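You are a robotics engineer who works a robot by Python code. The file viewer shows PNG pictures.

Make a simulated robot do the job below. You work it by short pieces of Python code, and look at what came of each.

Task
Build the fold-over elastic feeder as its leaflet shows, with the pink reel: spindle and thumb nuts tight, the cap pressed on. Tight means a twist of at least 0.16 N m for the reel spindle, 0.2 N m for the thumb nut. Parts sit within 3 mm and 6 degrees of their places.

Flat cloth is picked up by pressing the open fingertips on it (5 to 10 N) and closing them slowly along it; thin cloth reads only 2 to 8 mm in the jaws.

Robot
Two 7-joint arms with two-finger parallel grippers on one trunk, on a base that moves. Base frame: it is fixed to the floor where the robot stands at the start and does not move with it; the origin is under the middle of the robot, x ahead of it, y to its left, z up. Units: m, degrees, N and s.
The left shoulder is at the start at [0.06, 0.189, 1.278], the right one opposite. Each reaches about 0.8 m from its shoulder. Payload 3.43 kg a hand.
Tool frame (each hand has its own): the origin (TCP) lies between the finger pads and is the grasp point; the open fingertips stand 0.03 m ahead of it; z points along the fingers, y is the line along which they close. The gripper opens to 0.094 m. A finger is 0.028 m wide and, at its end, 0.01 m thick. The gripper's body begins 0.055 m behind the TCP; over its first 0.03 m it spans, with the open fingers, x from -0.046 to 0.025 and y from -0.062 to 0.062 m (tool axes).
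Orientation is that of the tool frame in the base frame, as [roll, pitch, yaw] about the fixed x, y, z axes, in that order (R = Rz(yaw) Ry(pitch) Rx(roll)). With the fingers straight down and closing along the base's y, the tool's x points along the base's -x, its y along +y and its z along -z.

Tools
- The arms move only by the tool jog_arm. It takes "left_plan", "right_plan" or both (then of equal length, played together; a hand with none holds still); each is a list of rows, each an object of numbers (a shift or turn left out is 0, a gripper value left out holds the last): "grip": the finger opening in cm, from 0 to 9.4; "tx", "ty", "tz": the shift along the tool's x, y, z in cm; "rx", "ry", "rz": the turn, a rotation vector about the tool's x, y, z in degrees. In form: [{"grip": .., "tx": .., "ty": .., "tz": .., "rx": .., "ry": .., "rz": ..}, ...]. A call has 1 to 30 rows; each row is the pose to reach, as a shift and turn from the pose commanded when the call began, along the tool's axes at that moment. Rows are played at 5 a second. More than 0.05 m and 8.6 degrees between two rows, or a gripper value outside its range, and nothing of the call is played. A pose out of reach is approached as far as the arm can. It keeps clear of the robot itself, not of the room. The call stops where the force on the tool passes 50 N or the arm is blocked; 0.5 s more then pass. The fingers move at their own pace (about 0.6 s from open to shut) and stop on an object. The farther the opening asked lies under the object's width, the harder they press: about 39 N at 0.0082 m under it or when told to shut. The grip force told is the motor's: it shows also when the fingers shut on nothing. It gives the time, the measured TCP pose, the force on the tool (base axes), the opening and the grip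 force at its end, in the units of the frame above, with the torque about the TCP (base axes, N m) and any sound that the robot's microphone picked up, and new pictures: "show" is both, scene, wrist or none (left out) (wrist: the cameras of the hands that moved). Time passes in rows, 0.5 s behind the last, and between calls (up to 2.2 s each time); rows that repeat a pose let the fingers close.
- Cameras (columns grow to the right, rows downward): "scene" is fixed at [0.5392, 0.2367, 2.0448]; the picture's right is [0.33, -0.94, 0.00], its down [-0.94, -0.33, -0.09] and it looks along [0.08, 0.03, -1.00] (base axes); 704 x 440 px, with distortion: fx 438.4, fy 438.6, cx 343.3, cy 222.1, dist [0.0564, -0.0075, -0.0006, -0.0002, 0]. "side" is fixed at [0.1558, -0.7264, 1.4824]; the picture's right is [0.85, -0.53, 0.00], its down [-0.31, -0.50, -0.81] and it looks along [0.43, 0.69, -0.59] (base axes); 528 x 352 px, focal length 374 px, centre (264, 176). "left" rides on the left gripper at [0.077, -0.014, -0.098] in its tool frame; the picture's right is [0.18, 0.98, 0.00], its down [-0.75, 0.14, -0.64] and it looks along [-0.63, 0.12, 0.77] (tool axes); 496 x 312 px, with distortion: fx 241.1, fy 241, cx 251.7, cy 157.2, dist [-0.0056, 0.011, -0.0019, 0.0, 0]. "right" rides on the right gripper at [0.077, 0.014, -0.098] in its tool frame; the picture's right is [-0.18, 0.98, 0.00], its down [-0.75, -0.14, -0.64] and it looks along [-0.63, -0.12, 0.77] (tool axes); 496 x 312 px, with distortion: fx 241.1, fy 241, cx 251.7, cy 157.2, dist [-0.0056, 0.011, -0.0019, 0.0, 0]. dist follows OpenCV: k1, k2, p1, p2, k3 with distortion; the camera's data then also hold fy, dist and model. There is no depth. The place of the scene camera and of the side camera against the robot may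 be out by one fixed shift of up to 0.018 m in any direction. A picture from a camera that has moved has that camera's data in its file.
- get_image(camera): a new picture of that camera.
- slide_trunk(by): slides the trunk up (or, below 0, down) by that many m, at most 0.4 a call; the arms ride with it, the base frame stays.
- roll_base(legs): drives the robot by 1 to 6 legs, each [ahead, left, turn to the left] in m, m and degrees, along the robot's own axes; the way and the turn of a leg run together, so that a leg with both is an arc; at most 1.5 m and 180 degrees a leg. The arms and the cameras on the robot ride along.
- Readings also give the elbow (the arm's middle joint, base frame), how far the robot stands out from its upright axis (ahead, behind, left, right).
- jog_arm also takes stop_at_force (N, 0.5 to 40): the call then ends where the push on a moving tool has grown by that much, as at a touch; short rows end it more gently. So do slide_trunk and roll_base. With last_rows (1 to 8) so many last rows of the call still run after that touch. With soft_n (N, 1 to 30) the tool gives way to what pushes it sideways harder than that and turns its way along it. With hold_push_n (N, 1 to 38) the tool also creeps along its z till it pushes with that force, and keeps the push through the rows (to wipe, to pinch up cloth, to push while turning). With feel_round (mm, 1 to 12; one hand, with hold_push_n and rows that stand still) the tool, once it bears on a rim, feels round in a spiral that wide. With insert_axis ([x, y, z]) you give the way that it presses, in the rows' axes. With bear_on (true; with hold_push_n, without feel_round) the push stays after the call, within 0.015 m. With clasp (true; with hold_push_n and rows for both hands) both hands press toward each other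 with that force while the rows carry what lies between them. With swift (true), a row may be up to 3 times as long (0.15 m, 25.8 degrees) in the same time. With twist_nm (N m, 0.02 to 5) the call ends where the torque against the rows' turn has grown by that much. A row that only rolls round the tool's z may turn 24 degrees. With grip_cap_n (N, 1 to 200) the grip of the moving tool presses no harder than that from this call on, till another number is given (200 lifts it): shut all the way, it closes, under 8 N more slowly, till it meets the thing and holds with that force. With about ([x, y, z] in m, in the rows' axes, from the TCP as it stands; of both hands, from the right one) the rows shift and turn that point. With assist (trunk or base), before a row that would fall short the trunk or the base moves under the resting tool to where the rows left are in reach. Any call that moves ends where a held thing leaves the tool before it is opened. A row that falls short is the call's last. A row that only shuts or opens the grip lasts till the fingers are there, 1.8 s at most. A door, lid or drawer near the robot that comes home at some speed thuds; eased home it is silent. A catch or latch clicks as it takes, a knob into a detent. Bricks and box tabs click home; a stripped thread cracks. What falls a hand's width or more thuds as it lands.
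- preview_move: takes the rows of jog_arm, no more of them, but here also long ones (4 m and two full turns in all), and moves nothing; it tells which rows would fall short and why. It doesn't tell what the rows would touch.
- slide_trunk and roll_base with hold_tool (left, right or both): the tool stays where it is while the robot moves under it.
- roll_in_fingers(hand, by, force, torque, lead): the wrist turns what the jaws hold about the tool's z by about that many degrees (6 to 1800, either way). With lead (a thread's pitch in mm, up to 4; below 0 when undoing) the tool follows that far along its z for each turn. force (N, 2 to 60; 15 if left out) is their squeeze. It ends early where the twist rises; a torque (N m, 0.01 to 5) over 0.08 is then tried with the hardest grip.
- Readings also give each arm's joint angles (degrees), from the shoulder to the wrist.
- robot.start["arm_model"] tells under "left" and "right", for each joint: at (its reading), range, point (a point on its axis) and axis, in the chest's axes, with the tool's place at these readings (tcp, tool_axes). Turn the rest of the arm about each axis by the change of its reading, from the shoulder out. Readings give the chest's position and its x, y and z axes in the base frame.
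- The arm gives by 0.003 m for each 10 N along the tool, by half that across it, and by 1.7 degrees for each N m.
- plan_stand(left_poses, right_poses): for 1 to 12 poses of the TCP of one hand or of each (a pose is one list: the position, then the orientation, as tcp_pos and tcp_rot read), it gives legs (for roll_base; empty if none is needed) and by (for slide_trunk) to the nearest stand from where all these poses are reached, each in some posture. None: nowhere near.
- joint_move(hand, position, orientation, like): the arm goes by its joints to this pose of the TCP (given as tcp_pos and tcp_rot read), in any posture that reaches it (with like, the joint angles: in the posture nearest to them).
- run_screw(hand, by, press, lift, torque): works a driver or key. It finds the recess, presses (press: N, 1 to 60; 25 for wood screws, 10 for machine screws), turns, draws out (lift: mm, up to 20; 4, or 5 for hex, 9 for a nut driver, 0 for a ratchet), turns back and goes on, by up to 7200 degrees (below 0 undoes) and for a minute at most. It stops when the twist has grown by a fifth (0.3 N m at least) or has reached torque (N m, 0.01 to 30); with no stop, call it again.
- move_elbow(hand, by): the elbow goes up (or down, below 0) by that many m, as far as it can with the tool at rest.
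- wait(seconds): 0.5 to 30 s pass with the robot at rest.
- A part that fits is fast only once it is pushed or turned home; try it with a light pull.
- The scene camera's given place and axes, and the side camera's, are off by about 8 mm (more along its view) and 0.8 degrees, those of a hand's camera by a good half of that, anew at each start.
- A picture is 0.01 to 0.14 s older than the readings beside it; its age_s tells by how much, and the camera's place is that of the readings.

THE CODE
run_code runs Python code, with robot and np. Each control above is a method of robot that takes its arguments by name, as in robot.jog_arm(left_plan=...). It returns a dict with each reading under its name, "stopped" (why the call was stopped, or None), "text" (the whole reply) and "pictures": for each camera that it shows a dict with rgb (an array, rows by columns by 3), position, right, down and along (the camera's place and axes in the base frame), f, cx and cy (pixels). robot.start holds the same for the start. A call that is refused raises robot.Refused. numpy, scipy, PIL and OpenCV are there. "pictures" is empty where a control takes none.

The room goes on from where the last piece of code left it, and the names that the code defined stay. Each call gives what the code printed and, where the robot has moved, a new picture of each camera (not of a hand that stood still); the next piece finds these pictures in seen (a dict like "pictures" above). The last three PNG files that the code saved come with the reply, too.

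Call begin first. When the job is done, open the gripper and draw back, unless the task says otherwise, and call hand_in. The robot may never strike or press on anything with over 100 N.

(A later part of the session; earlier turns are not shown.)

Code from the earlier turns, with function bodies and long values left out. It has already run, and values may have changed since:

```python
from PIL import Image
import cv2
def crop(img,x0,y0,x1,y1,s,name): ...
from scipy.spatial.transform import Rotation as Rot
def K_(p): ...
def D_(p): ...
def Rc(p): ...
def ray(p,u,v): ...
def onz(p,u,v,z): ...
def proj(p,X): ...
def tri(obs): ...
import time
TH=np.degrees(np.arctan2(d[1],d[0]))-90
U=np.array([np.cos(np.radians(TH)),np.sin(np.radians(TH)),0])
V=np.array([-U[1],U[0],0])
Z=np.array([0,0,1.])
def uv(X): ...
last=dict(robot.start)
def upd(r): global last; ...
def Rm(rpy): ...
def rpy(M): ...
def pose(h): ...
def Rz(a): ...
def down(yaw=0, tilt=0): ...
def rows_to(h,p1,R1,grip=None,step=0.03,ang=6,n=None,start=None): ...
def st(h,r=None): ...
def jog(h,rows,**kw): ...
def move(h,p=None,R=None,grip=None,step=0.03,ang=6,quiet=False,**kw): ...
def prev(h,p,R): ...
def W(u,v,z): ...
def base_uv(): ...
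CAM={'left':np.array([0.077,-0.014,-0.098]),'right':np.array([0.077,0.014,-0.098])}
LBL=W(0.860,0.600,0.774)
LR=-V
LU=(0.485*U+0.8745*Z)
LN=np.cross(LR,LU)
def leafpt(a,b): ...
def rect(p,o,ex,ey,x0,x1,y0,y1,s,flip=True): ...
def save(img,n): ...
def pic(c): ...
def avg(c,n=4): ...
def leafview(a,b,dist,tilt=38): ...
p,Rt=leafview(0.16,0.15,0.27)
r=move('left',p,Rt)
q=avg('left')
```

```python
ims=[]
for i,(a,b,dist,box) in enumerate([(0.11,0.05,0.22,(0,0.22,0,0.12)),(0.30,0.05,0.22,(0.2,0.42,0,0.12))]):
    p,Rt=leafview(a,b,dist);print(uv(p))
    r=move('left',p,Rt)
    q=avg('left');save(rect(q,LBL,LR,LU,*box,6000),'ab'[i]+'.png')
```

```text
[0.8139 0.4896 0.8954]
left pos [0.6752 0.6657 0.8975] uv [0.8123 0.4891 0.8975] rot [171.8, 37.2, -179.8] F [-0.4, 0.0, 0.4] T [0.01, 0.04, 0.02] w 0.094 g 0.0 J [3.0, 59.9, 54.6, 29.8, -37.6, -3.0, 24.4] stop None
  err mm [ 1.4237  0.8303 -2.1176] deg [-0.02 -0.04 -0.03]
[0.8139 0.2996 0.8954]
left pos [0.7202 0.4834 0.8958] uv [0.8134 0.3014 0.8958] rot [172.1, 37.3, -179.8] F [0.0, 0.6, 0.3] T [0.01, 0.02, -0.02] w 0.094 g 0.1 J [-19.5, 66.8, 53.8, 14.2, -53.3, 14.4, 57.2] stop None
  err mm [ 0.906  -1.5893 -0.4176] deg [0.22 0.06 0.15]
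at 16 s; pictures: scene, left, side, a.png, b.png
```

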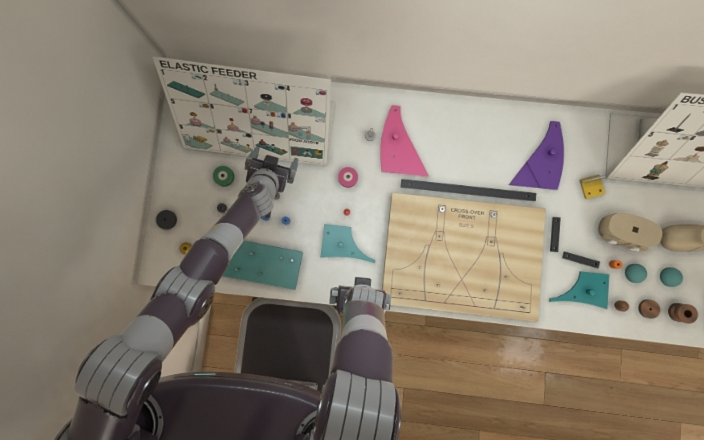

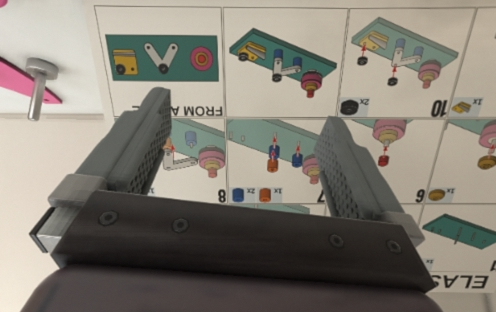

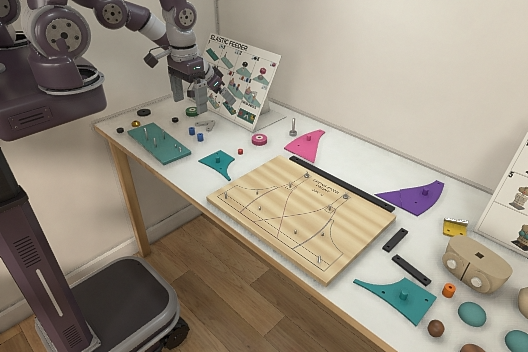

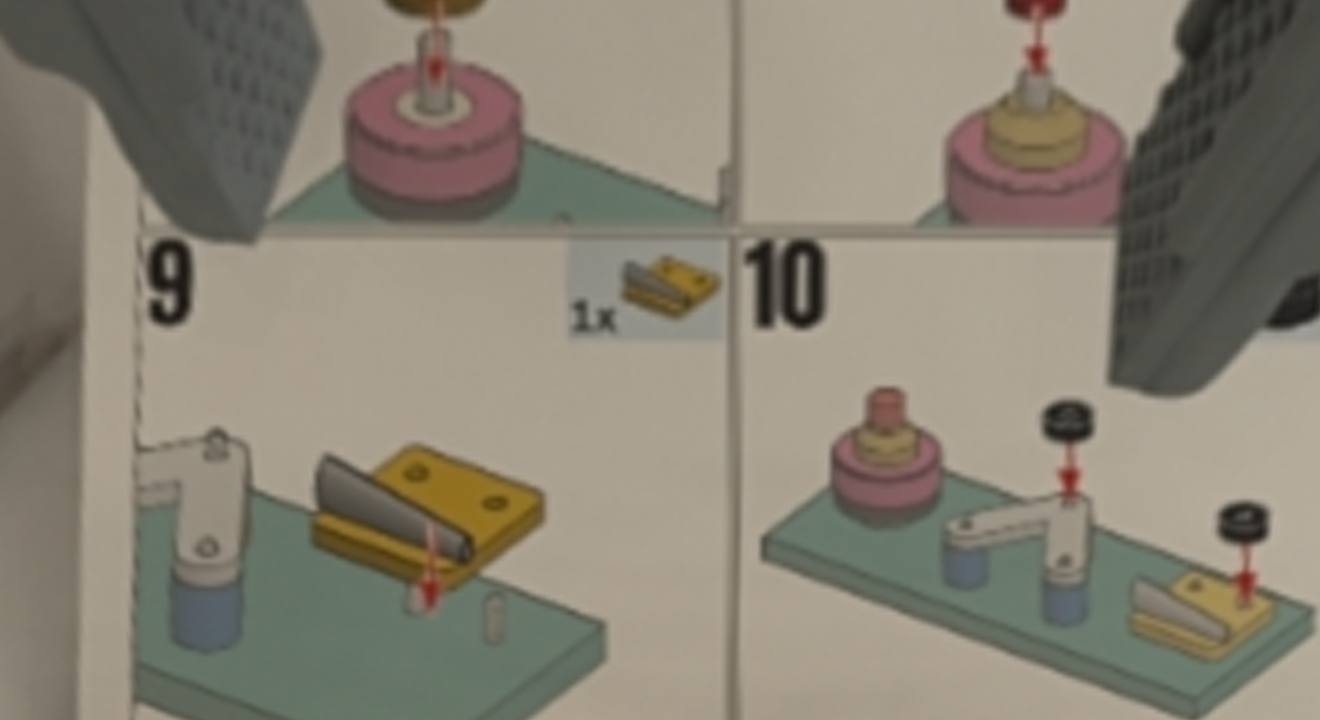

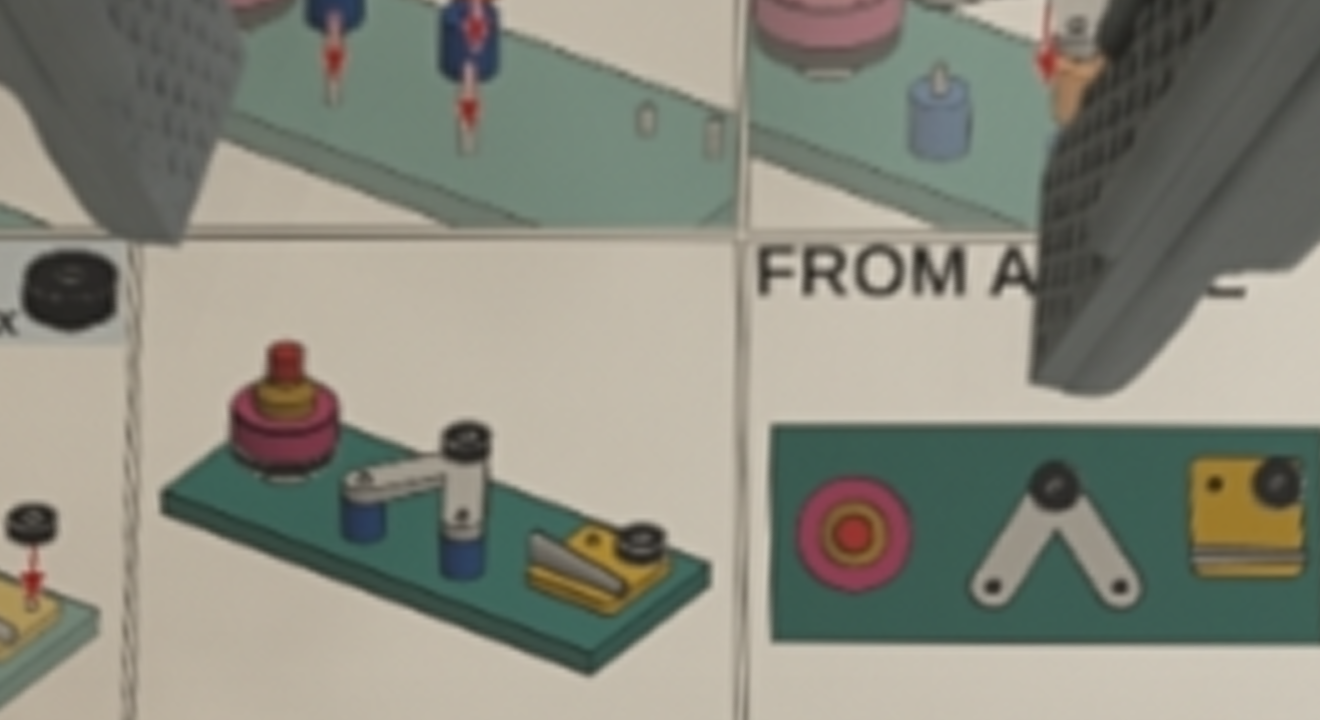

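```python
for i,(a,b,dist,box) in enumerate([(0.29,0.125,0.23,(0.19,0.41,0.08,0.28)),(0.22,0.20,0.26,(0.0,0.42,0.17,0.30))]):
    p,Rt=leafview(a,b,dist);print(uv(p))
    r=move('left',p,Rt)
    q=avg('left');save(rect(q,LBL,LR,LU,*box,[5000,3500][i]),'ab'[i]+'.png')
```

```text
[0.8415 0.3096 0.9658]
left pos [0.7455 0.4975 0.9651] uv [0.8413 0.3091 0.9651] rot [171.5, 37.1, -179.9] F [-0.2, -0.6, -0.4] T [0.03, -0.04, -0.02] w 0.094 g 0.1 J [-17.7, 60.0, 43.3, 29.4, -46.2, 15.1, 48.5] stop None
  err mm [0.127  0.5015 0.7199] deg [-0.26 -0.14 -0.11]
[0.8516 0.3796 1.046 ]
left pos [0.7414 0.5675 1.0474] uv [0.8537 0.3782 1.0474] rot [171.7, 37.4, 180.0] F [1.0, 0.4, 0.5] T [0.02, 0.0, -0.04] w 0.094 g 0.0 J [-9.7, 47.9, 34.5, 51.0, -34.0, 10.5, 30.4] stop None
  err mm [-2.3031  0.93   -1.4426] deg [-0.1   0.16  0.11]
at 19 s; pictures: scene, left, side, a.png, b.png
```

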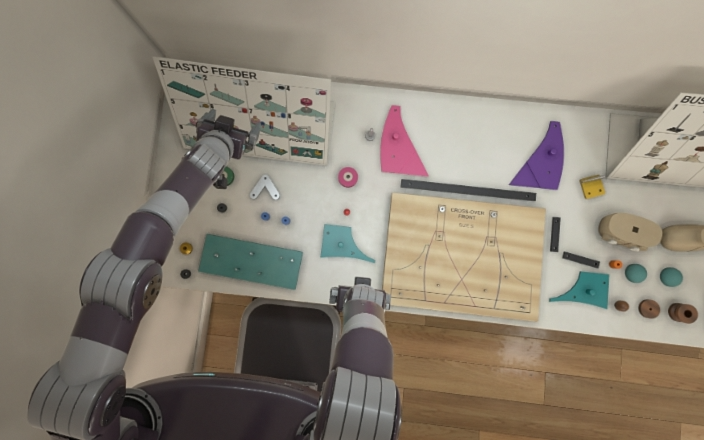

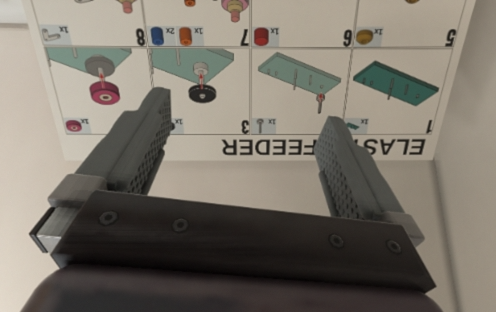

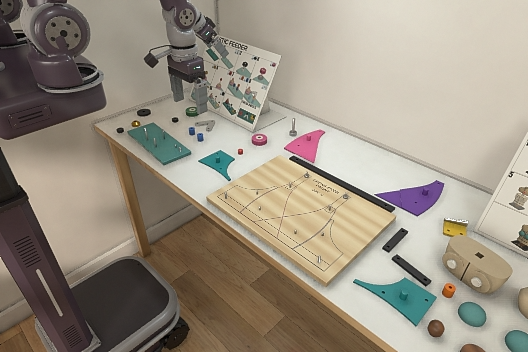

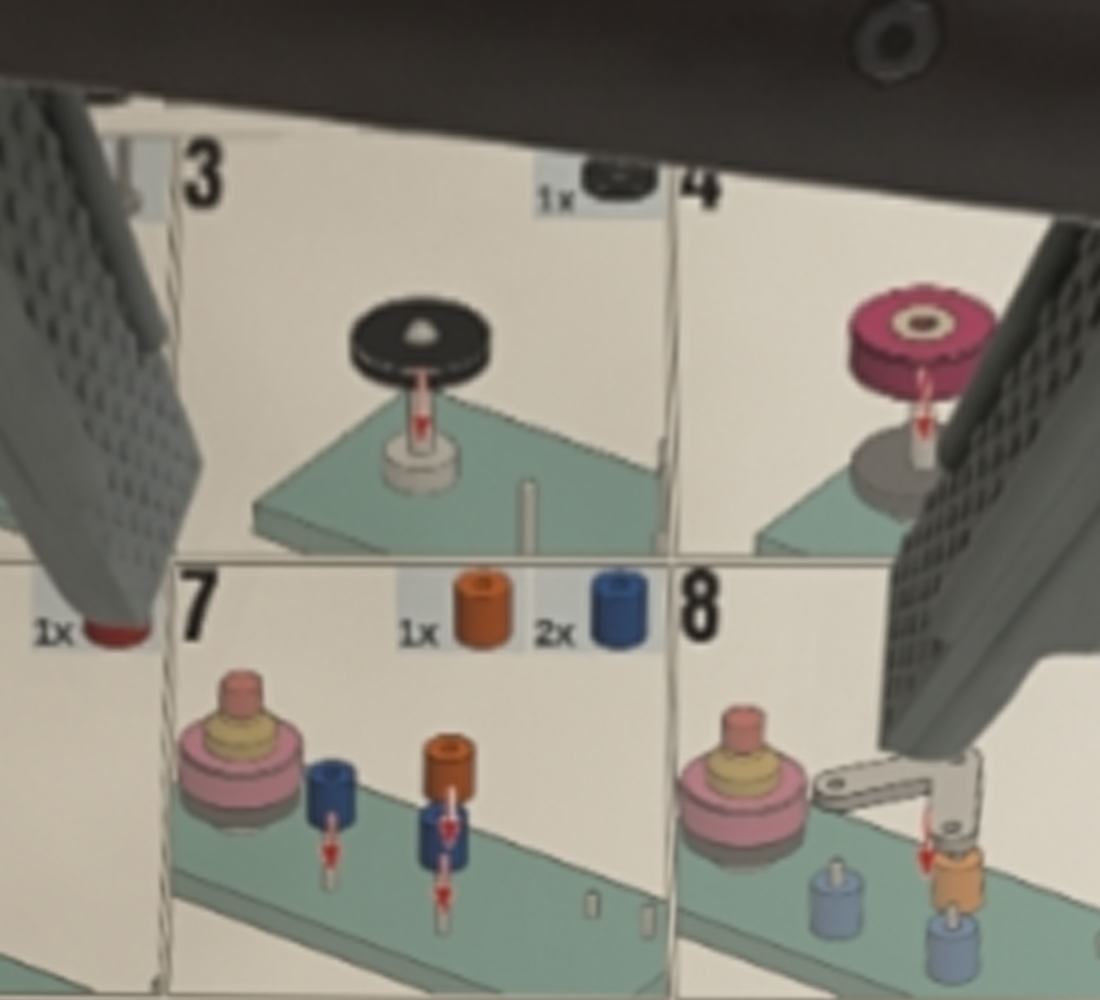

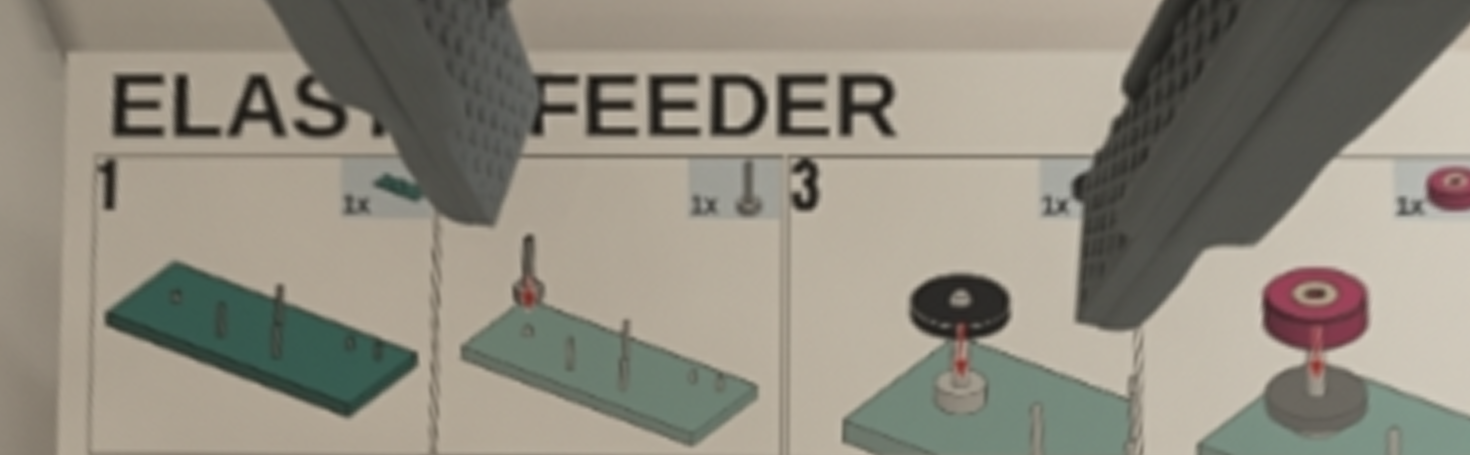

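```python
def snap(h,n=3):
    q=avg(h,n); q['tcp']=pose(h); q['hand']=h; return q
r=robot.get_image(camera='left');print(r.keys());print(r['text'][:600])
def aim(h,T,dist,Rt,dirt=None):
    # put T on the tool-frame ray dirt from the camera
    if dirt is None: dirt=np.array([-0.42,0.10 if h=='left' else -0.10,0.9])
    dirt=dirt/np.linalg.norm(dirt)
    return T-Rt@(CAM[h]+dirt*dist)
cal_poses=[]
for (a,b,dist,yaw,tilt,roll) in [(0.24,0.13,0.30,0,35,10),(0.24,0.13,0.30,0,35,55),(0.24,0.13,0.32,25,35,40),(0.22,0.13,0.30,25,40,0),(0.22,0.13,0.30,20,35,-45),(0.26,0.13,0.30,-5,35,-60),(0.3,0.13,0.30,-25,35,-30),(0.3,0.13,0.28,-25,40,15),(0.26,0.10,0.30,0,12,10),(0.26,0.15,0.28,0,58,10),(0.26,0.13,0.38,0,35,10)]:
    Rt=down(TH+yaw,tilt)@Rz(roll);p=aim('left',leafpt(a,b),dist,Rt)
    print(uv(p),'clear',(p+0.03*Rt[:,2]-LBL)@LN)
    cal_poses.append((p,Rt));prev('left',p,Rt)
```

```text
dict_keys(['stopped', 'text', 'taken', 'pictures'])
taken
[0.7821 0.3527 0.9996] clear 0.15054267406059332
every row is in reach
[0.7902 0.3911 1.0052] clear 0.1462132463706271
every row is in reach
[0.7728 0.3156 1.0118] clear 0.16601693322651542
every row is in reach
[0.7952 0.3027 0.9882] clear 0.13413688685689043
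every row is in reach
[0.8278 0.2962 1.0155] clear 0.11922703550503196
every row is in reach
[0.8113 0.2989 1.0228] clear 0.13633207286820984
every row is in reach
[0.7914 0.3189 1.0091] clear 0.14845820081604402
every row is in reach
[0.8019 0.3532 0.9783] clear 0.1234735092920219
every row is in reach
[0.8225 0.3327 1.0195] clear 0.13218697749494257
every row is in reach
[0.7792 0.3332 0.9509] clear 0.12650579175670643
every row is in reach
[0.7125 0.3307 1.0388] clear 0.2305135402416314
every row is in reach
at 19 s; pictures: scene, side
```

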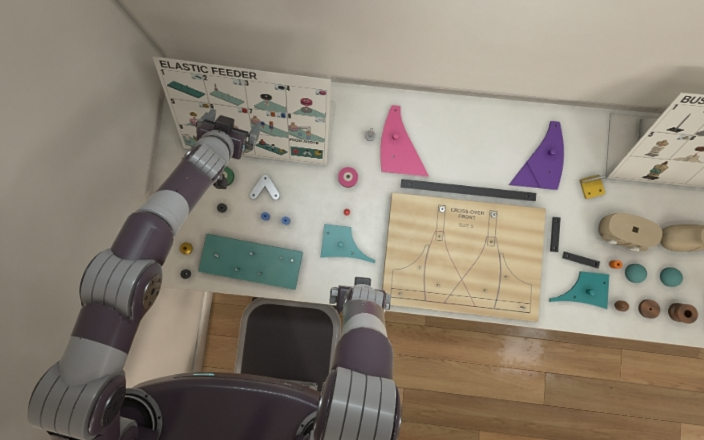

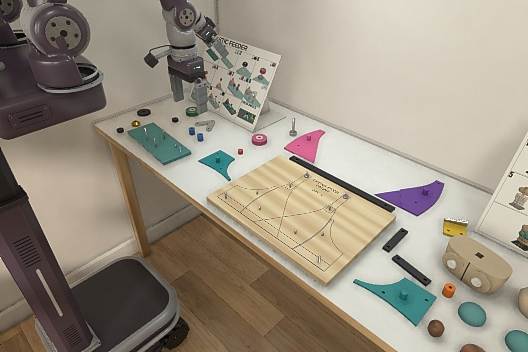

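```python
calL=[]
for p,Rt in cal_poses:
    r=move('left',p,Rt,quiet=True)
    if r['stopped']:break
    upd(robot.wait(seconds=0.6))
    calL.append(snap('left'));print(uv(pose('left')[0]),last['left_joint angles'],uv(np.array(last['left_elbow'])))
def sheet(ims,cols):
    h,w=ims[0].shape[:2];rows=-(-len(ims)//cols);o=np.zeros((h*rows,w*cols,3),np.uint8)
    for i,m in enumerate(ims):o[i//cols*h:i//cols*h+m.shape[0],i%cols*w:i%cols*w+m.shape[1]]=m
    return o
save(sheet([q['rgb'] for q in calL],3),'a.png')
for q in calL[:4]:
    p0,R0=q['tcp'];print(R0.T@(q['position']-p0),(R0.T@Rc(q)).T.ravel())
```

```text
[0.782  0.3547 0.998 ] [-14.0, 34.1, 65.4, 39.5, -49.4, 10.0, 50.6] [0.4633 0.4056 1.3486]
[0.7889 0.3915 1.0059] [-9.5, 36.7, 53.3, 53.0, -66.7, 6.0, 19.3] [0.4813 0.4191 1.3696]
[0.7717 0.3138 1.0137] [-24.8, 41.0, 56.2, 37.2, -53.4, 33.0, 52.0] [0.4657 0.3538 1.345 ]
[0.7954 0.3034 0.9866] [-26.0, 51.9, 59.9, 17.1, -55.8, 37.0, 93.2] [0.4632 0.351  1.2889]
[0.8291 0.2953 1.0139] [-23.5, 56.6, 48.7, 15.1, -39.2, 39.4, 114.7] [0.4863 0.3534 1.2914]
[0.8107 0.2994 1.023 ] [-18.5, 40.3, 59.8, 29.2, -25.4, 17.8, 95.4] [0.4731 0.3833 1.3377]
[0.7923 0.3192 1.011 ] [-11.7, 35.6, 69.3, 27.1, 31.2, 15.7, -11.2] [0.4644 0.4146 1.3343]
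[0.8014 0.3541 0.9783] [-6.9, 42.4, 80.1, 7.4, 45.7, 16.5, -73.8] [0.4519 0.4339 1.2812]
[0.8218 0.3321 1.0199] [-13.5, 67.2, 17.3, 35.1, -3.7, 48.5, 5.6] [0.5328 0.3928 1.3274]
[0.7791 0.3333 0.9499] [-19.2, 47.0, 90.2, 4.1, -137.0, 23.9, 139.9] [0.4175 0.3959 1.2488]
[0.7112 0.3295 1.0379] [-20.3, 19.6, 63.9, 65.4, -101.1, 11.6, 108.2] [0.4347 0.3874 1.4217]
[ 0.0769 -0.0138 -0.098 ] [ 0.1831  0.9831 -0.0014 -0.7545  0.1395 -0.6412 -0.6302  0.1185  0.7673]
[ 0.0767 -0.0151 -0.0976] [ 0.1831  0.9831 -0.0005 -0.7545  0.1402 -0.6412 -0.6303  0.1178  0.7674]
[ 0.0779 -0.0149 -0.097 ] [ 0.1845  0.9829 -0.0013 -0.754   0.1408 -0.6416 -0.6304  0.1194  0.767 ]
[ 0.076  -0.0147 -0.0981] [ 0.1838  0.983  -0.0004 -0.7526  0.1404 -0.6433 -0.6322  0.1185  0.7657]
at 44 s; pictures: scene, left, side, a.png
```

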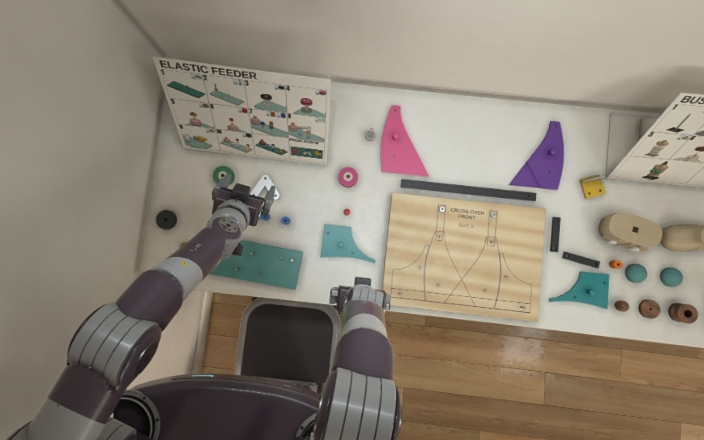

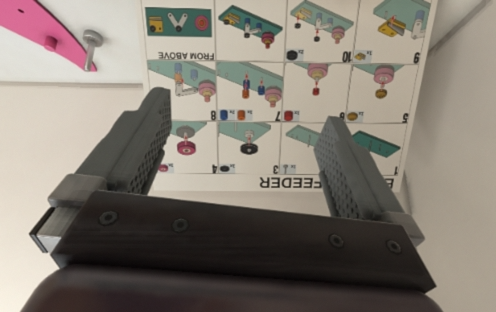

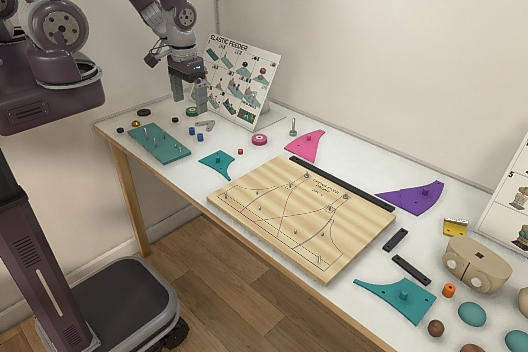

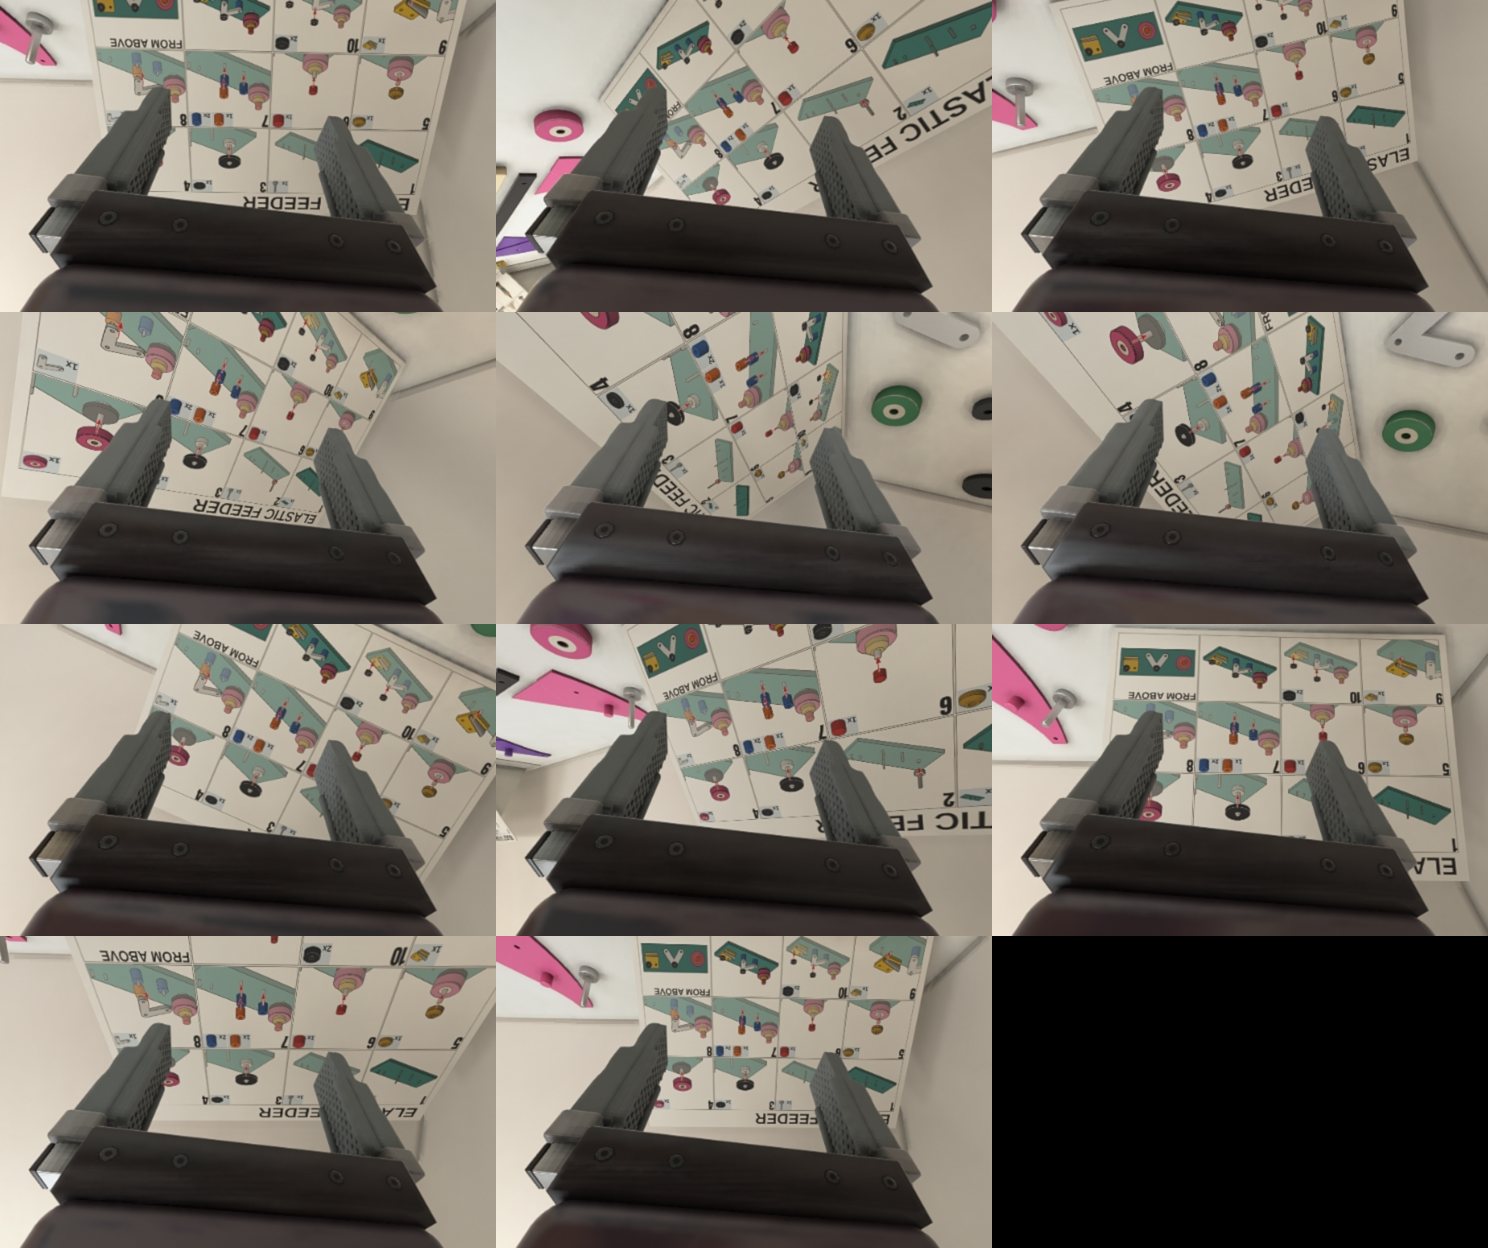

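```python
from scipy.optimize import least_squares
from scipy import ndimage as ndi
maskL=np.full((312,496),255,np.uint8)
cv2.fillPoly(maskL,[np.array([(0,312),(22,235),(45,178),(72,168),(118,108),(148,82),(175,83),(176,140),(158,193),(324,210),(310,150),(323,112),(348,115),(400,205),(428,215),(445,312)])],0)
maskL[:2]=0;maskL[:,:2]=0;maskL[:,-2:]=0
def projf(p,X,pos=None,Rm_=None):
    pos=p['position'] if pos is None else pos; Rm_=Rc(p) if Rm_ is None else Rm_
    Xc=(np.atleast_2d(X)-pos)@Rm_;x=Xc[:,0]/Xc[:,2];y=Xc[:,1]/Xc[:,2]
    k1,k2,p1,p2,k3=D_(p);r2=x*x+y*y;f=1+k1*r2+k2*r2*r2+k3*r2**3
    return np.stack([(x*f+2*p1*x*y+p2*(r2+2*x*x))*p['f']+p['cx'],(y*f+p1*(r2+2*y*y)+2*p2*x*y)*p.get('fy',p['f'])+p['cy']],1)
def orth(M):
    u,s,vt=np.linalg.svd(M);return u@vt
def plane_tracks(views,mask,o,ex,ey,box,s=1500,half=14,srch=16,ref_order=None,ql=0.05):
    G=[];M=[]
    for q in views:
        g=rect(q,o,ex,ey,*box,s).astype(np.float32).mean(2);G.append(g)
        m=dict(q);m['rgb']=mask;M.append(cv2.erode((rect(m,o,ex,ey,*box,s)>250).astype(np.uint8),np.ones((2*half+3,2*half+3),np.uint8)))
    tracks=[];used=np.ones_like(M[0])
    for ri in ref_order:
        pts=cv2.goodFeaturesToTrack(G[ri],150,ql,14,mask=M[ri]*used,blockSize=11)
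        if pts is None:continue
        for x,y in pts[:,0].astype(int):
            if min(x,y)<half+1 or x>=G[0].shape[1]-half-1 or y>=G[0].shape[0]-half-1:continue
            T=G[ri][y-half:y+half+1,x-half:x+half+1];tr={}
            for j in range(len(views)):
                if j==ri: xx,yy=x,y
                else:
                    x0,y0=max(0,x-half-srch),max(0,y-half-srch)
                    Wn=G[j][y0:y+half+srch+1,x0:x+half+srch+1]
                    c=cv2.matchTemplate(Wn,T,cv2.TM_CCOEFF_NORMED);iy,ix=np.unravel_index(c.argmax(),c.shape)
                    if c.max()<0.9 or iy in(0,c.shape[0]-1) or ix in(0,c.shape[1]-1):continue
                    if not M[j][y0+iy+half,x0+ix+half]:continue
                    cc=c[iy-1:iy+2,ix-1:ix+2];gx=(cc[1,2]-cc[1,0])/2;gy=(cc[2,1]-cc[0,1])/2
                    H=np.array([[cc[1,2]-2*cc[1,1]+cc[1,0],(cc[2,2]+cc[0,0]-cc[0,2]-cc[2,0])/4],[0,cc[2,1]-2*cc[1,1]+cc[0,1]]]);H[1,0]=H[0,1]
                    if np.linalg.eigvalsh(H).max()>-0.003:continue
                    d=-np.linalg.solve(H,[gx,gy]);xx=x0+ix+half+d[0];yy=y0+iy+half+d[1]
                tr[j]=projf(views[j],o+(box[0]+xx/s)*ex+(box[3]-yy/s)*ey)[0]
            if len(tr)>=4: tracks.append((np.array([box[0]+x/s,box[3]-y/s]),tr));cv2.circle(used,(int(x),int(y)),12,0,-1)
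    return tracks
trL=plane_tracks(calL,maskL,LBL,LR,LU,(0,0.42,0,0.3),ref_order=[0,8,2,9])
print(len(trL),[sum(j in t for _,t in trL) for j in range(len(calL))])
from scipy.sparse import lil_matrix
def handeye(views,tracks,o,ex,ey,poses,sig_p=0.0006,sig_r=0.07):
    n=len(views);m=len(tracks);ez=np.cross(ex,ey)
    obs=[[(i,t[j]) for i,(_,t) in enumerate(tracks) if j in t] for j in range(n)]
    idx=[np.array([a for a,b in ob],int) for ob in obs];uvs=[np.array([b for a,b in ob]).reshape(-1,2) for ob in obs]
    def f(x):
        dt=x[:3]/1000;dR=Rot.from_rotvec(x[3:6],degrees=True).as_matrix();pl=x[6:9];e=x[9:9+6*n].reshape(n,6);ab=x[9+6*n:].reshape(m,2)/1000
        X=o+ab[:,:1]*ex+ab[:,1:]*ey+((pl[0]+pl[1]*(ab[:,0]-.2)*10+pl[2]*(ab[:,1]-.15)*10)/1000)[:,None]*ez
        res=[]
        for j,q in enumerate(views):
            pos,Rj=poses[j]
            res.append((projf(q,X[idx[j]],pos+Rj@dt+e[j,:3]/1000,Rot.from_rotvec(e[j,3:],degrees=True).as_matrix()@Rj@dR)-uvs[j]).ravel()/0.3)
        res=np.concatenate(res);res=np.sign(res)*np.sqrt(2*(np.sqrt(1+res**2)-1)+1e-12)
        return np.concatenate([res,(e[:,:3]/1000/sig_p).ravel(),(e[:,3:]/sig_r).ravel()])
    x0=np.concatenate([np.zeros(9+6*n),np.array([a for a,b in tracks]).ravel()*1000])
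    s=least_squares(f,x0,method='trf',max_nfev=25)
    C=np.linalg.inv(s.jac.T@s.jac)
    e=s.x[9:9+6*n].reshape(n,6)
    print('dt mm',s.x[:3],'dR',s.x[3:6],'sd',np.sqrt(np.diag(C))[:6],'plane',s.x[6:9],'rms px',np.sqrt(np.mean(s.fun[:-6*n]**2))*.3,'pose err rms',np.sqrt((e**2).mean(0)))
    return s.x
t0=time.time()
xa=handeye(calL,trL,LBL,LR,LU,[(q['position'],orth(Rc(q))) for q in calL]);print(time.time()-t0)
RCN={'left':orth(np.mean([q['tcp'][1].T@Rc(q) for q in calL],0))};TCN={'left':np.mean([q['tcp'][1].T@(q['position']-q['tcp'][0]) for q in calL],0)}
print(TCN,RCN)
xb=handeye(calL,trL,LBL,LR,LU,[(q['tcp'][0]+q['tcp'][1]@TCN['left'],q['tcp'][1]@RCN['left']) for q in calL])
```

```text
163 [120, 87, 134, 98, 94, 90, 115, 77, 134, 114, 153]
dt mm [ 2.2304 -0.582  -5.6422] dR [-0.6229  0.0747  0.2001] sd [0.4857 0.6601 1.4736 0.0525 0.0892 0.0887] plane [ 3.8654  1.2588 -1.7701] rms px 0.045918668995640725 pose err rms [0.6078 0.4285 0.5553 0.0407 0.0535 0.035 ]
9.463442325592041
{'left': array([ 0.0768, -0.0148, -0.0976])} {'left': array([[ 0.184 , -0.754 , -0.6306],
       [ 0.9829,  0.1407,  0.1186],
       [-0.0006, -0.6416,  0.767 ]])}
dt mm [ 2.1682 -1.0853 -5.7238] dR [-0.6524  0.0873  0.1404] sd [0.486  0.6606 1.4722 0.0525 0.0891 0.0887] plane [ 3.3154  1.2681 -1.6946] rms px 0.04629064835484518 pose err rms [0.2554 0.3443 0.5541 0.041  0.0347 0.0337]
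at 44 s; pictures: none, as the robot has not moved
```

```python
r=move('left',W(0.58,0.40,1.0),down(TH))
svL=[]
for (u,v,z,yaw) in [(0.56,0.38,0.93,0),(0.56,0.40,0.92,45),(0.56,0.40,0.92,90),(0.55,0.38,0.93,135),(0.55,0.36,0.92,60),(0.53,0.37,0.90,-10),(0.56,0.34,0.92,-50),(0.56,0.34,0.92,-95),(0.55,0.36,0.93,-140),(0.56,0.37,0.95,-60)]:
    r=move('left',W(u,v,z),down(TH+yaw),quiet=True,ang=8)
    if r['stopped']:break
    upd(robot.wait(seconds=0.6))
    svL.append(snap('left'));print(uv(pose('left')[0]),last['left_joint angles'])
save(sheet([q['rgb'] for q in svL],3),'a.png')
```

```text
left pos [0.4729 0.5236 1.0025] uv [0.5823 0.3983 1.0025] rot [179.7, 0.2, -166.5] F [0.5, -0.3, -0.3] T [-0.01, -0.01, 0.01] w 0.094 g 0.0 J [-10.7, 54.7, -10.3, 124.1, -1.9, 11.2, 12.5] stop None
  err mm [-2.6662  1.0715 -2.5   ] deg [-0.34  0.12  0.04]
[0.5582 0.3803 0.9284] [-14.2, 64.8, -5.3, 120.0, -2.3, 0.6, 16.5]
[0.5612 0.4017 0.9218] [-10.8, 65.1, -3.2, 118.4, 18.5, -0.2, 37.1]
[0.5593 0.3999 0.9197] [-10.8, 60.0, 7.2, 112.7, 41.8, 0.3, 58.9]
[0.5497 0.3791 0.9291] [-14.7, 53.5, 15.6, 110.3, 66.4, 0.0, 83.1]
[0.5501 0.3602 0.9195] [-17.9, 62.9, 1.5, 115.8, 30.9, -0.1, 47.2]
[0.5296 0.3709 0.8992] [-17.3, 57.5, 16.2, 110.5, 1.0, -4.1, 6.2]
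[0.5595 0.3393 0.9214] [-20.9, 57.2, 11.0, 107.5, -2.3, 4.3, -27.2]
[0.5586 0.3405 0.919 ] [-20.5, 57.2, 11.4, 107.1, 0.8, 4.0, -75.5]
[0.5531 0.3593 0.9312] [-18.1, 54.6, 11.5, 111.5, -5.0, 2.2, -116.9]
[0.5585 0.3702 0.9502] [-15.6, 53.6, 6.8, 115.4, 2.7, 3.9, -47.3]
at 70 s; pictures: scene, left, side, a.png
```

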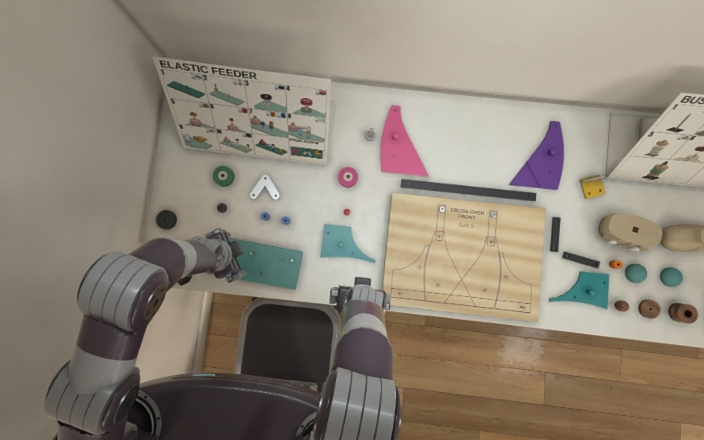

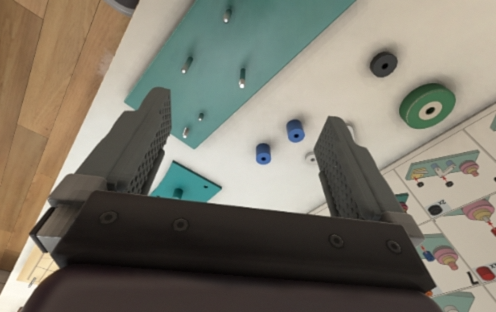

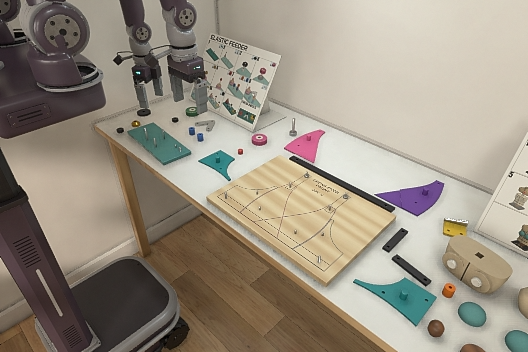

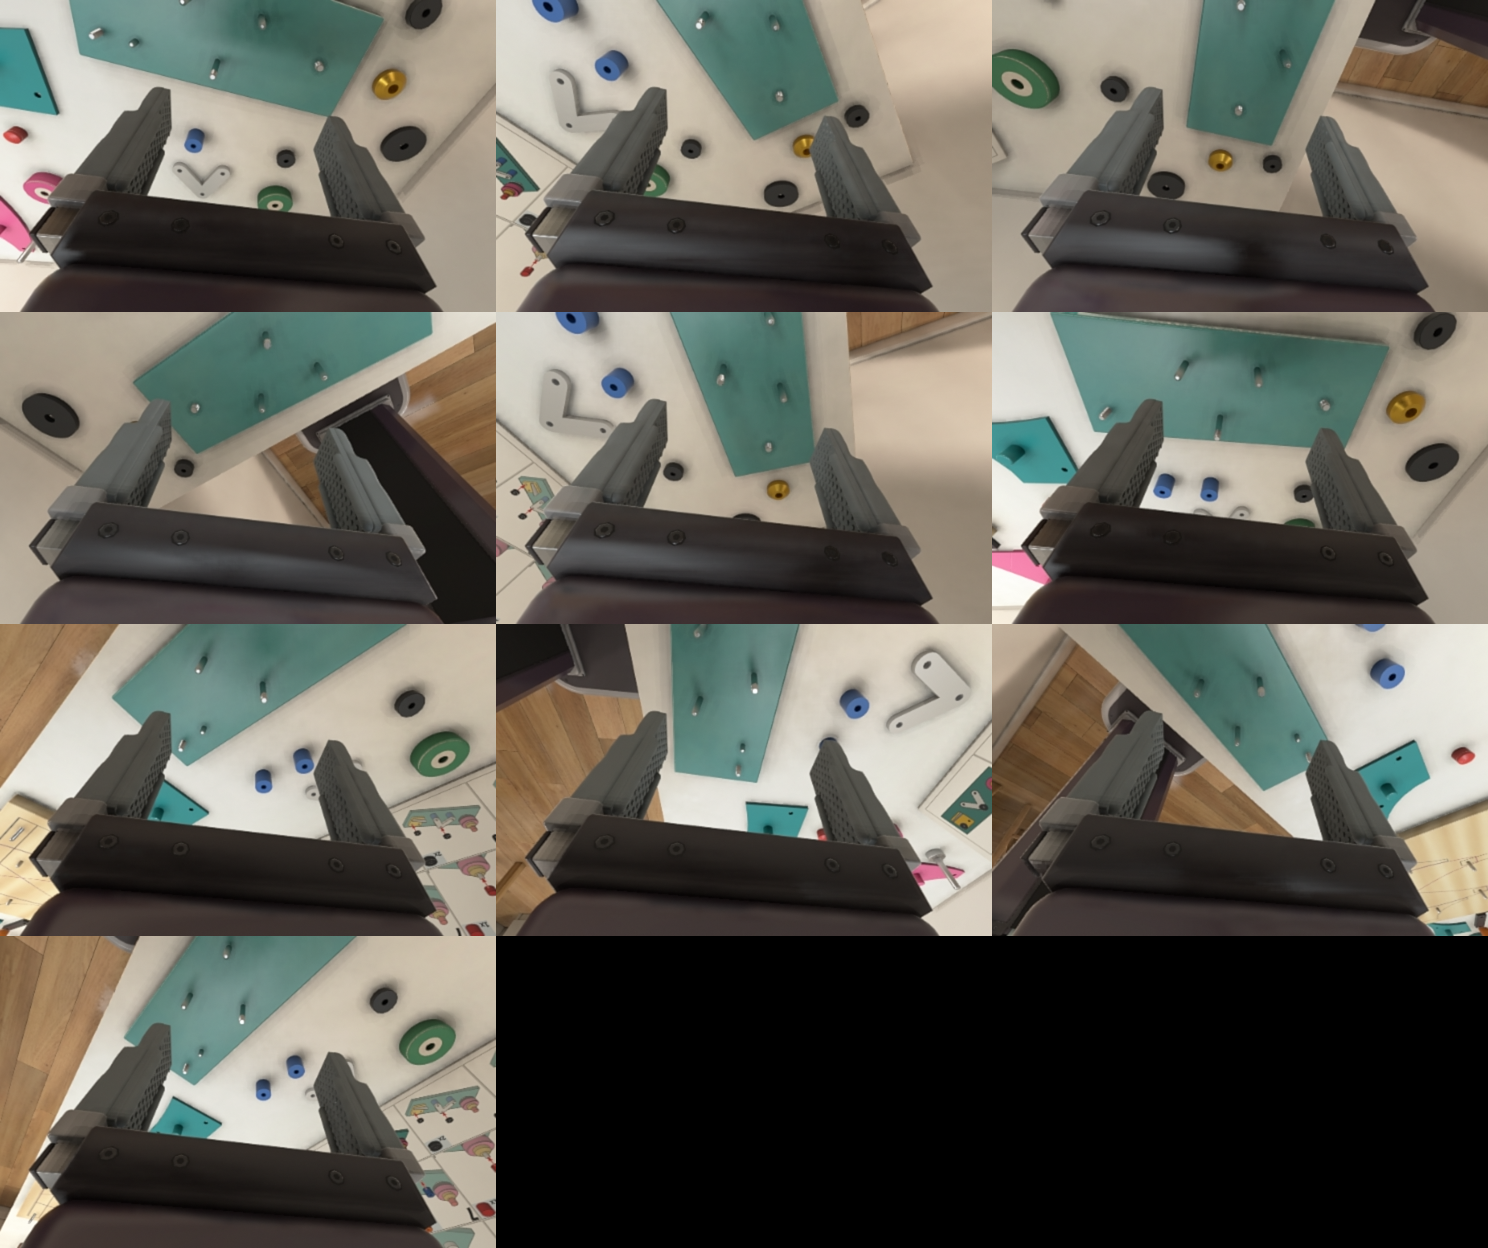

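```python
r=move('left',W(0.52,0.47,1.05),down(TH))
r=upd(robot.roll_base(legs=[[0.03,-0.50,0]]));print(base_uv(),r['stopped'])
r=move('right',W(0.53,-0.55,1.06),down(TH))
bL=[]
for (u,v,z,yaw,tilt) in [(0.60,-0.18,0.97,0,0),(0.62,-0.20,0.94,50,0),(0.64,-0.22,0.97,100,0),(0.64,-0.18,0.95,150,0),(0.58,-0.16,0.92,30,0),(0.62,-0.14,0.96,-50,0),(0.64,-0.14,0.93,-100,0),(0.64,-0.14,0.97,-140,0),(0.58,-0.12,0.99,-30,0)]:
    prev('left',W(u,v,z),down(TH+yaw,tilt))
```

```text
left pos [0.3959 0.579  1.0514] uv [0.5205 0.4702 1.0514] rot [179.9, 0.0, -166.3] F [-0.3, -0.4, -0.1] T [0.03, -0.03, 0.0] w 0.094 g 0.1 J [1.5, 32.8, 5.1, 133.1, -0.5, 8.8, -1.0] stop None
  err mm [-0.3869 -0.321  -1.4   ] deg [-0.1  -0.02 -0.16]
(array([ 0.2014, -0.2235]), 14.1) None
right pos [ 0.6433 -0.409   1.0602] uv [ 0.5297 -0.5482  1.0602] rot [-179.9, 0.0, -166.7] F [-0.2, -0.2, 0.3] T [0.0, -0.02, 0.01] w 0.0941 g 0.1 J [27.5, 16.4, 30.6, 116.1, -0.1, 16.8, -26.9] stop None
  err mm [ 0.735  -1.6323 -0.2   ] deg [0.1  0.02 0.24]
every row is in reach
every row is in reach
every row is in reach
every row is in reach
every row is in reach
every row is in reach
every row is in reach
every row is in reach
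every row is in reach
at 77 s; pictures: scene, right, left, side
```

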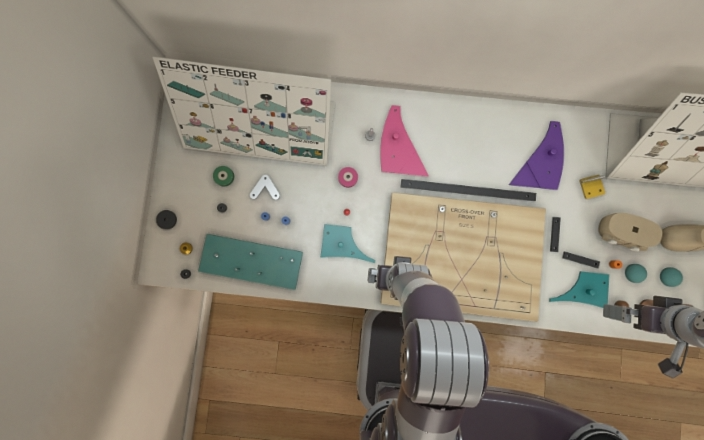

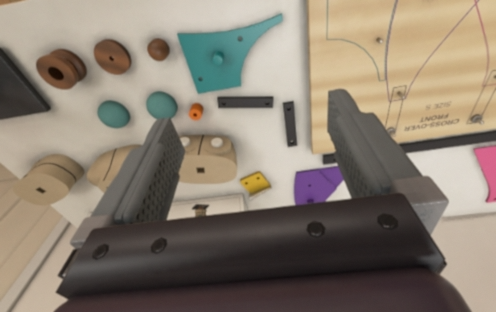

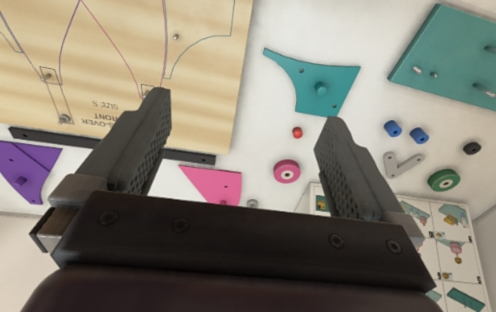

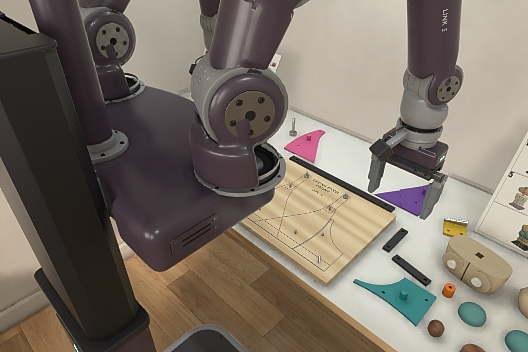

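```python
bL=[]
for (u,v,z,yaw,tilt) in [(0.60,-0.18,0.97,0,0),(0.62,-0.20,0.94,50,0),(0.64,-0.22,0.97,100,0),(0.64,-0.18,0.95,145,0),(0.58,-0.18,0.92,40,0),(0.62,-0.16,0.96,-40,0),(0.64,-0.16,0.93,-95,0),(0.64,-0.16,0.97,-140,0),(0.60,-0.16,0.99,-60,-25),(0.60,-0.2,0.97,0,-25),(0.56,-0.2,0.97,0,15)]:
    r=move('left',W(u,v,z),down(TH+yaw,tilt),quiet=True,ang=8)
    if r['stopped']:break
    upd(robot.wait(seconds=0.6))
    bL.append(snap('left'));print(uv(pose('left')[0]),last['left_joint angles'])
r=move('left',W(0.53,0.03,1.05),down(TH))
bR=[]
for (u,v,z,yaw,tilt) in [(0.60,-0.28,0.97,0,0),(0.62,-0.26,0.94,-50,0),(0.64,-0.24,0.97,-100,0),(0.64,-0.28,0.95,-145,0),(0.58,-0.28,0.92,-40,0),(0.62,-0.30,0.96,40,0),(0.64,-0.30,0.93,95,0),(0.64,-0.30,0.97,140,0),(0.60,-0.30,0.99,60,-25),(0.60,-0.26,0.97,0,-25),(0.56,-0.26,0.97,0,15)]:
    r=move('right',W(u,v,z),down(TH+yaw,tilt),quiet=True,ang=8)
    if r['stopped']:break
    upd(robot.wait(seconds=0.6))
    bR.append(snap('right'));print(uv(pose('right')[0]),last['right_joint angles'])
r=move('right',W(0.53,-0.45,1.06),down(TH))
save(sheet([q['rgb'] for q in bL],3),'a.png');save(sheet([q['rgb'] for q in bR],3),'b.png')
```

```text
[ 0.5991 -0.181   0.9688] [-24.0, 52.1, 5.7, 110.9, -0.8, 11.3, 24.6]
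[ 0.619  -0.1999  0.9404] [-25.1, 58.6, 5.7, 101.8, 0.3, 13.9, 74.6]
[ 0.6413 -0.2195  0.9716] [-26.5, 56.7, 3.8, 98.1, -0.5, 21.1, 126.8]
[ 0.6418 -0.1794  0.9484] [-21.3, 57.6, 6.8, 98.6, 0.0, 17.4, 165.7]
[ 0.5777 -0.1809  0.9194] [-25.3, 55.8, 14.1, 106.1, 0.2, 3.8, 65.1]
[ 0.6216 -0.1609  0.9616] [-19.7, 51.2, 11.7, 104.0, -0.1, 12.6, -20.9]
[ 0.6386 -0.1587  0.9302] [-18.7, 57.6, 12.0, 96.2, -1.2, 14.2, -75.4]
[ 0.6407 -0.1593  0.9705] [-18.5, 51.3, 11.7, 99.2, 1.1, 17.8, -122.8]
[ 0.6005 -0.1611  0.9875] [-28.3, 53.3, 13.5, 89.1, -18.1, 47.1, -17.0]
[ 0.6005 -0.1989  0.9714] [-21.6, 59.2, 12.1, 81.1, 11.2, 51.7, 12.3]
[ 0.5588 -0.1994  0.9694] [-34.6, 4.8, 82.4, 74.2, -53.8, 10.2, 86.8]
left pos [0.518  0.129  1.0407] uv [0.5338 0.0041 1.0407] rot [180.0, 2.1, -166.0] F [-0.2, -1.0, -0.6] T [-0.04, 0.01, -0.04] w 0.094 g 0.0 J [7.9, 39.4, -4.6, 143.2, -62.6, -0.3, 54.8] stop None
  err mm [-9.7531 24.2485  9.3   ] deg [-0.5   2.04 -0.46]
[ 0.6004 -0.2796  0.9691] [-21.3, 37.6, 32.6, 95.6, -0.6, 14.1, 22.3]
[ 0.6183 -0.2592  0.9395] [-23.1, 45.6, 30.9, 87.4, -0.4, 16.1, 73.6]
[ 0.6416 -0.2406  0.9711] [-24.0, 44.5, 27.2, 85.1, 0.3, 23.2, 124.2]
[ 0.6399 -0.2802  0.9495] [-18.9, 45.5, 29.6, 86.1, 0.9, 18.8, 163.0]
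[ 0.5797 -0.2784  0.9196] [-22.7, 43.8, 36.2, 93.0, -2.1, 7.0, 65.3]
[ 0.6203 -0.3018  0.9603] [-16.7, 40.3, 31.9, 92.5, 1.5, 15.0, -24.4]
[ 0.6392 -0.2988  0.9303] [-16.4, 47.6, 30.8, 85.5, -0.5, 15.9, -77.9]
[ 0.64   -0.3009  0.9698] [-16.3, 41.4, 29.8, 89.2, -0.5, 19.4, -123.2]
[ 0.5986 -0.2997  0.9904] [-26.1, 42.8, 31.9, 79.5, -18.4, 48.2, -18.4]
[ 0.602  -0.2604  0.9704] [-19.5, 51.3, 28.3, 71.1, 10.2, 53.7, 11.8]
[ 0.5601 -0.2603  0.9691] [-31.7, 0.1, 88.3, 71.7, -47.5, 10.4, 78.3]
right pos [ 0.6192 -0.3141  1.0615] uv [ 0.5285 -0.4503  1.0615] rot [-179.9, 0.1, -166.9] F [-1.4, -0.2, -0.2] T [-0.03, -0.01, 0.03] w 0.0941 g 0.1 J [8.5, 38.7, -11.9, 147.4, -0.8, 5.5, -7.0] stop None
  err mm [ 1.4233  0.6885 -1.5   ] deg [0.07 0.12 0.44]
at 143 s; pictures: scene, right, left, side, a.png, b.png
```

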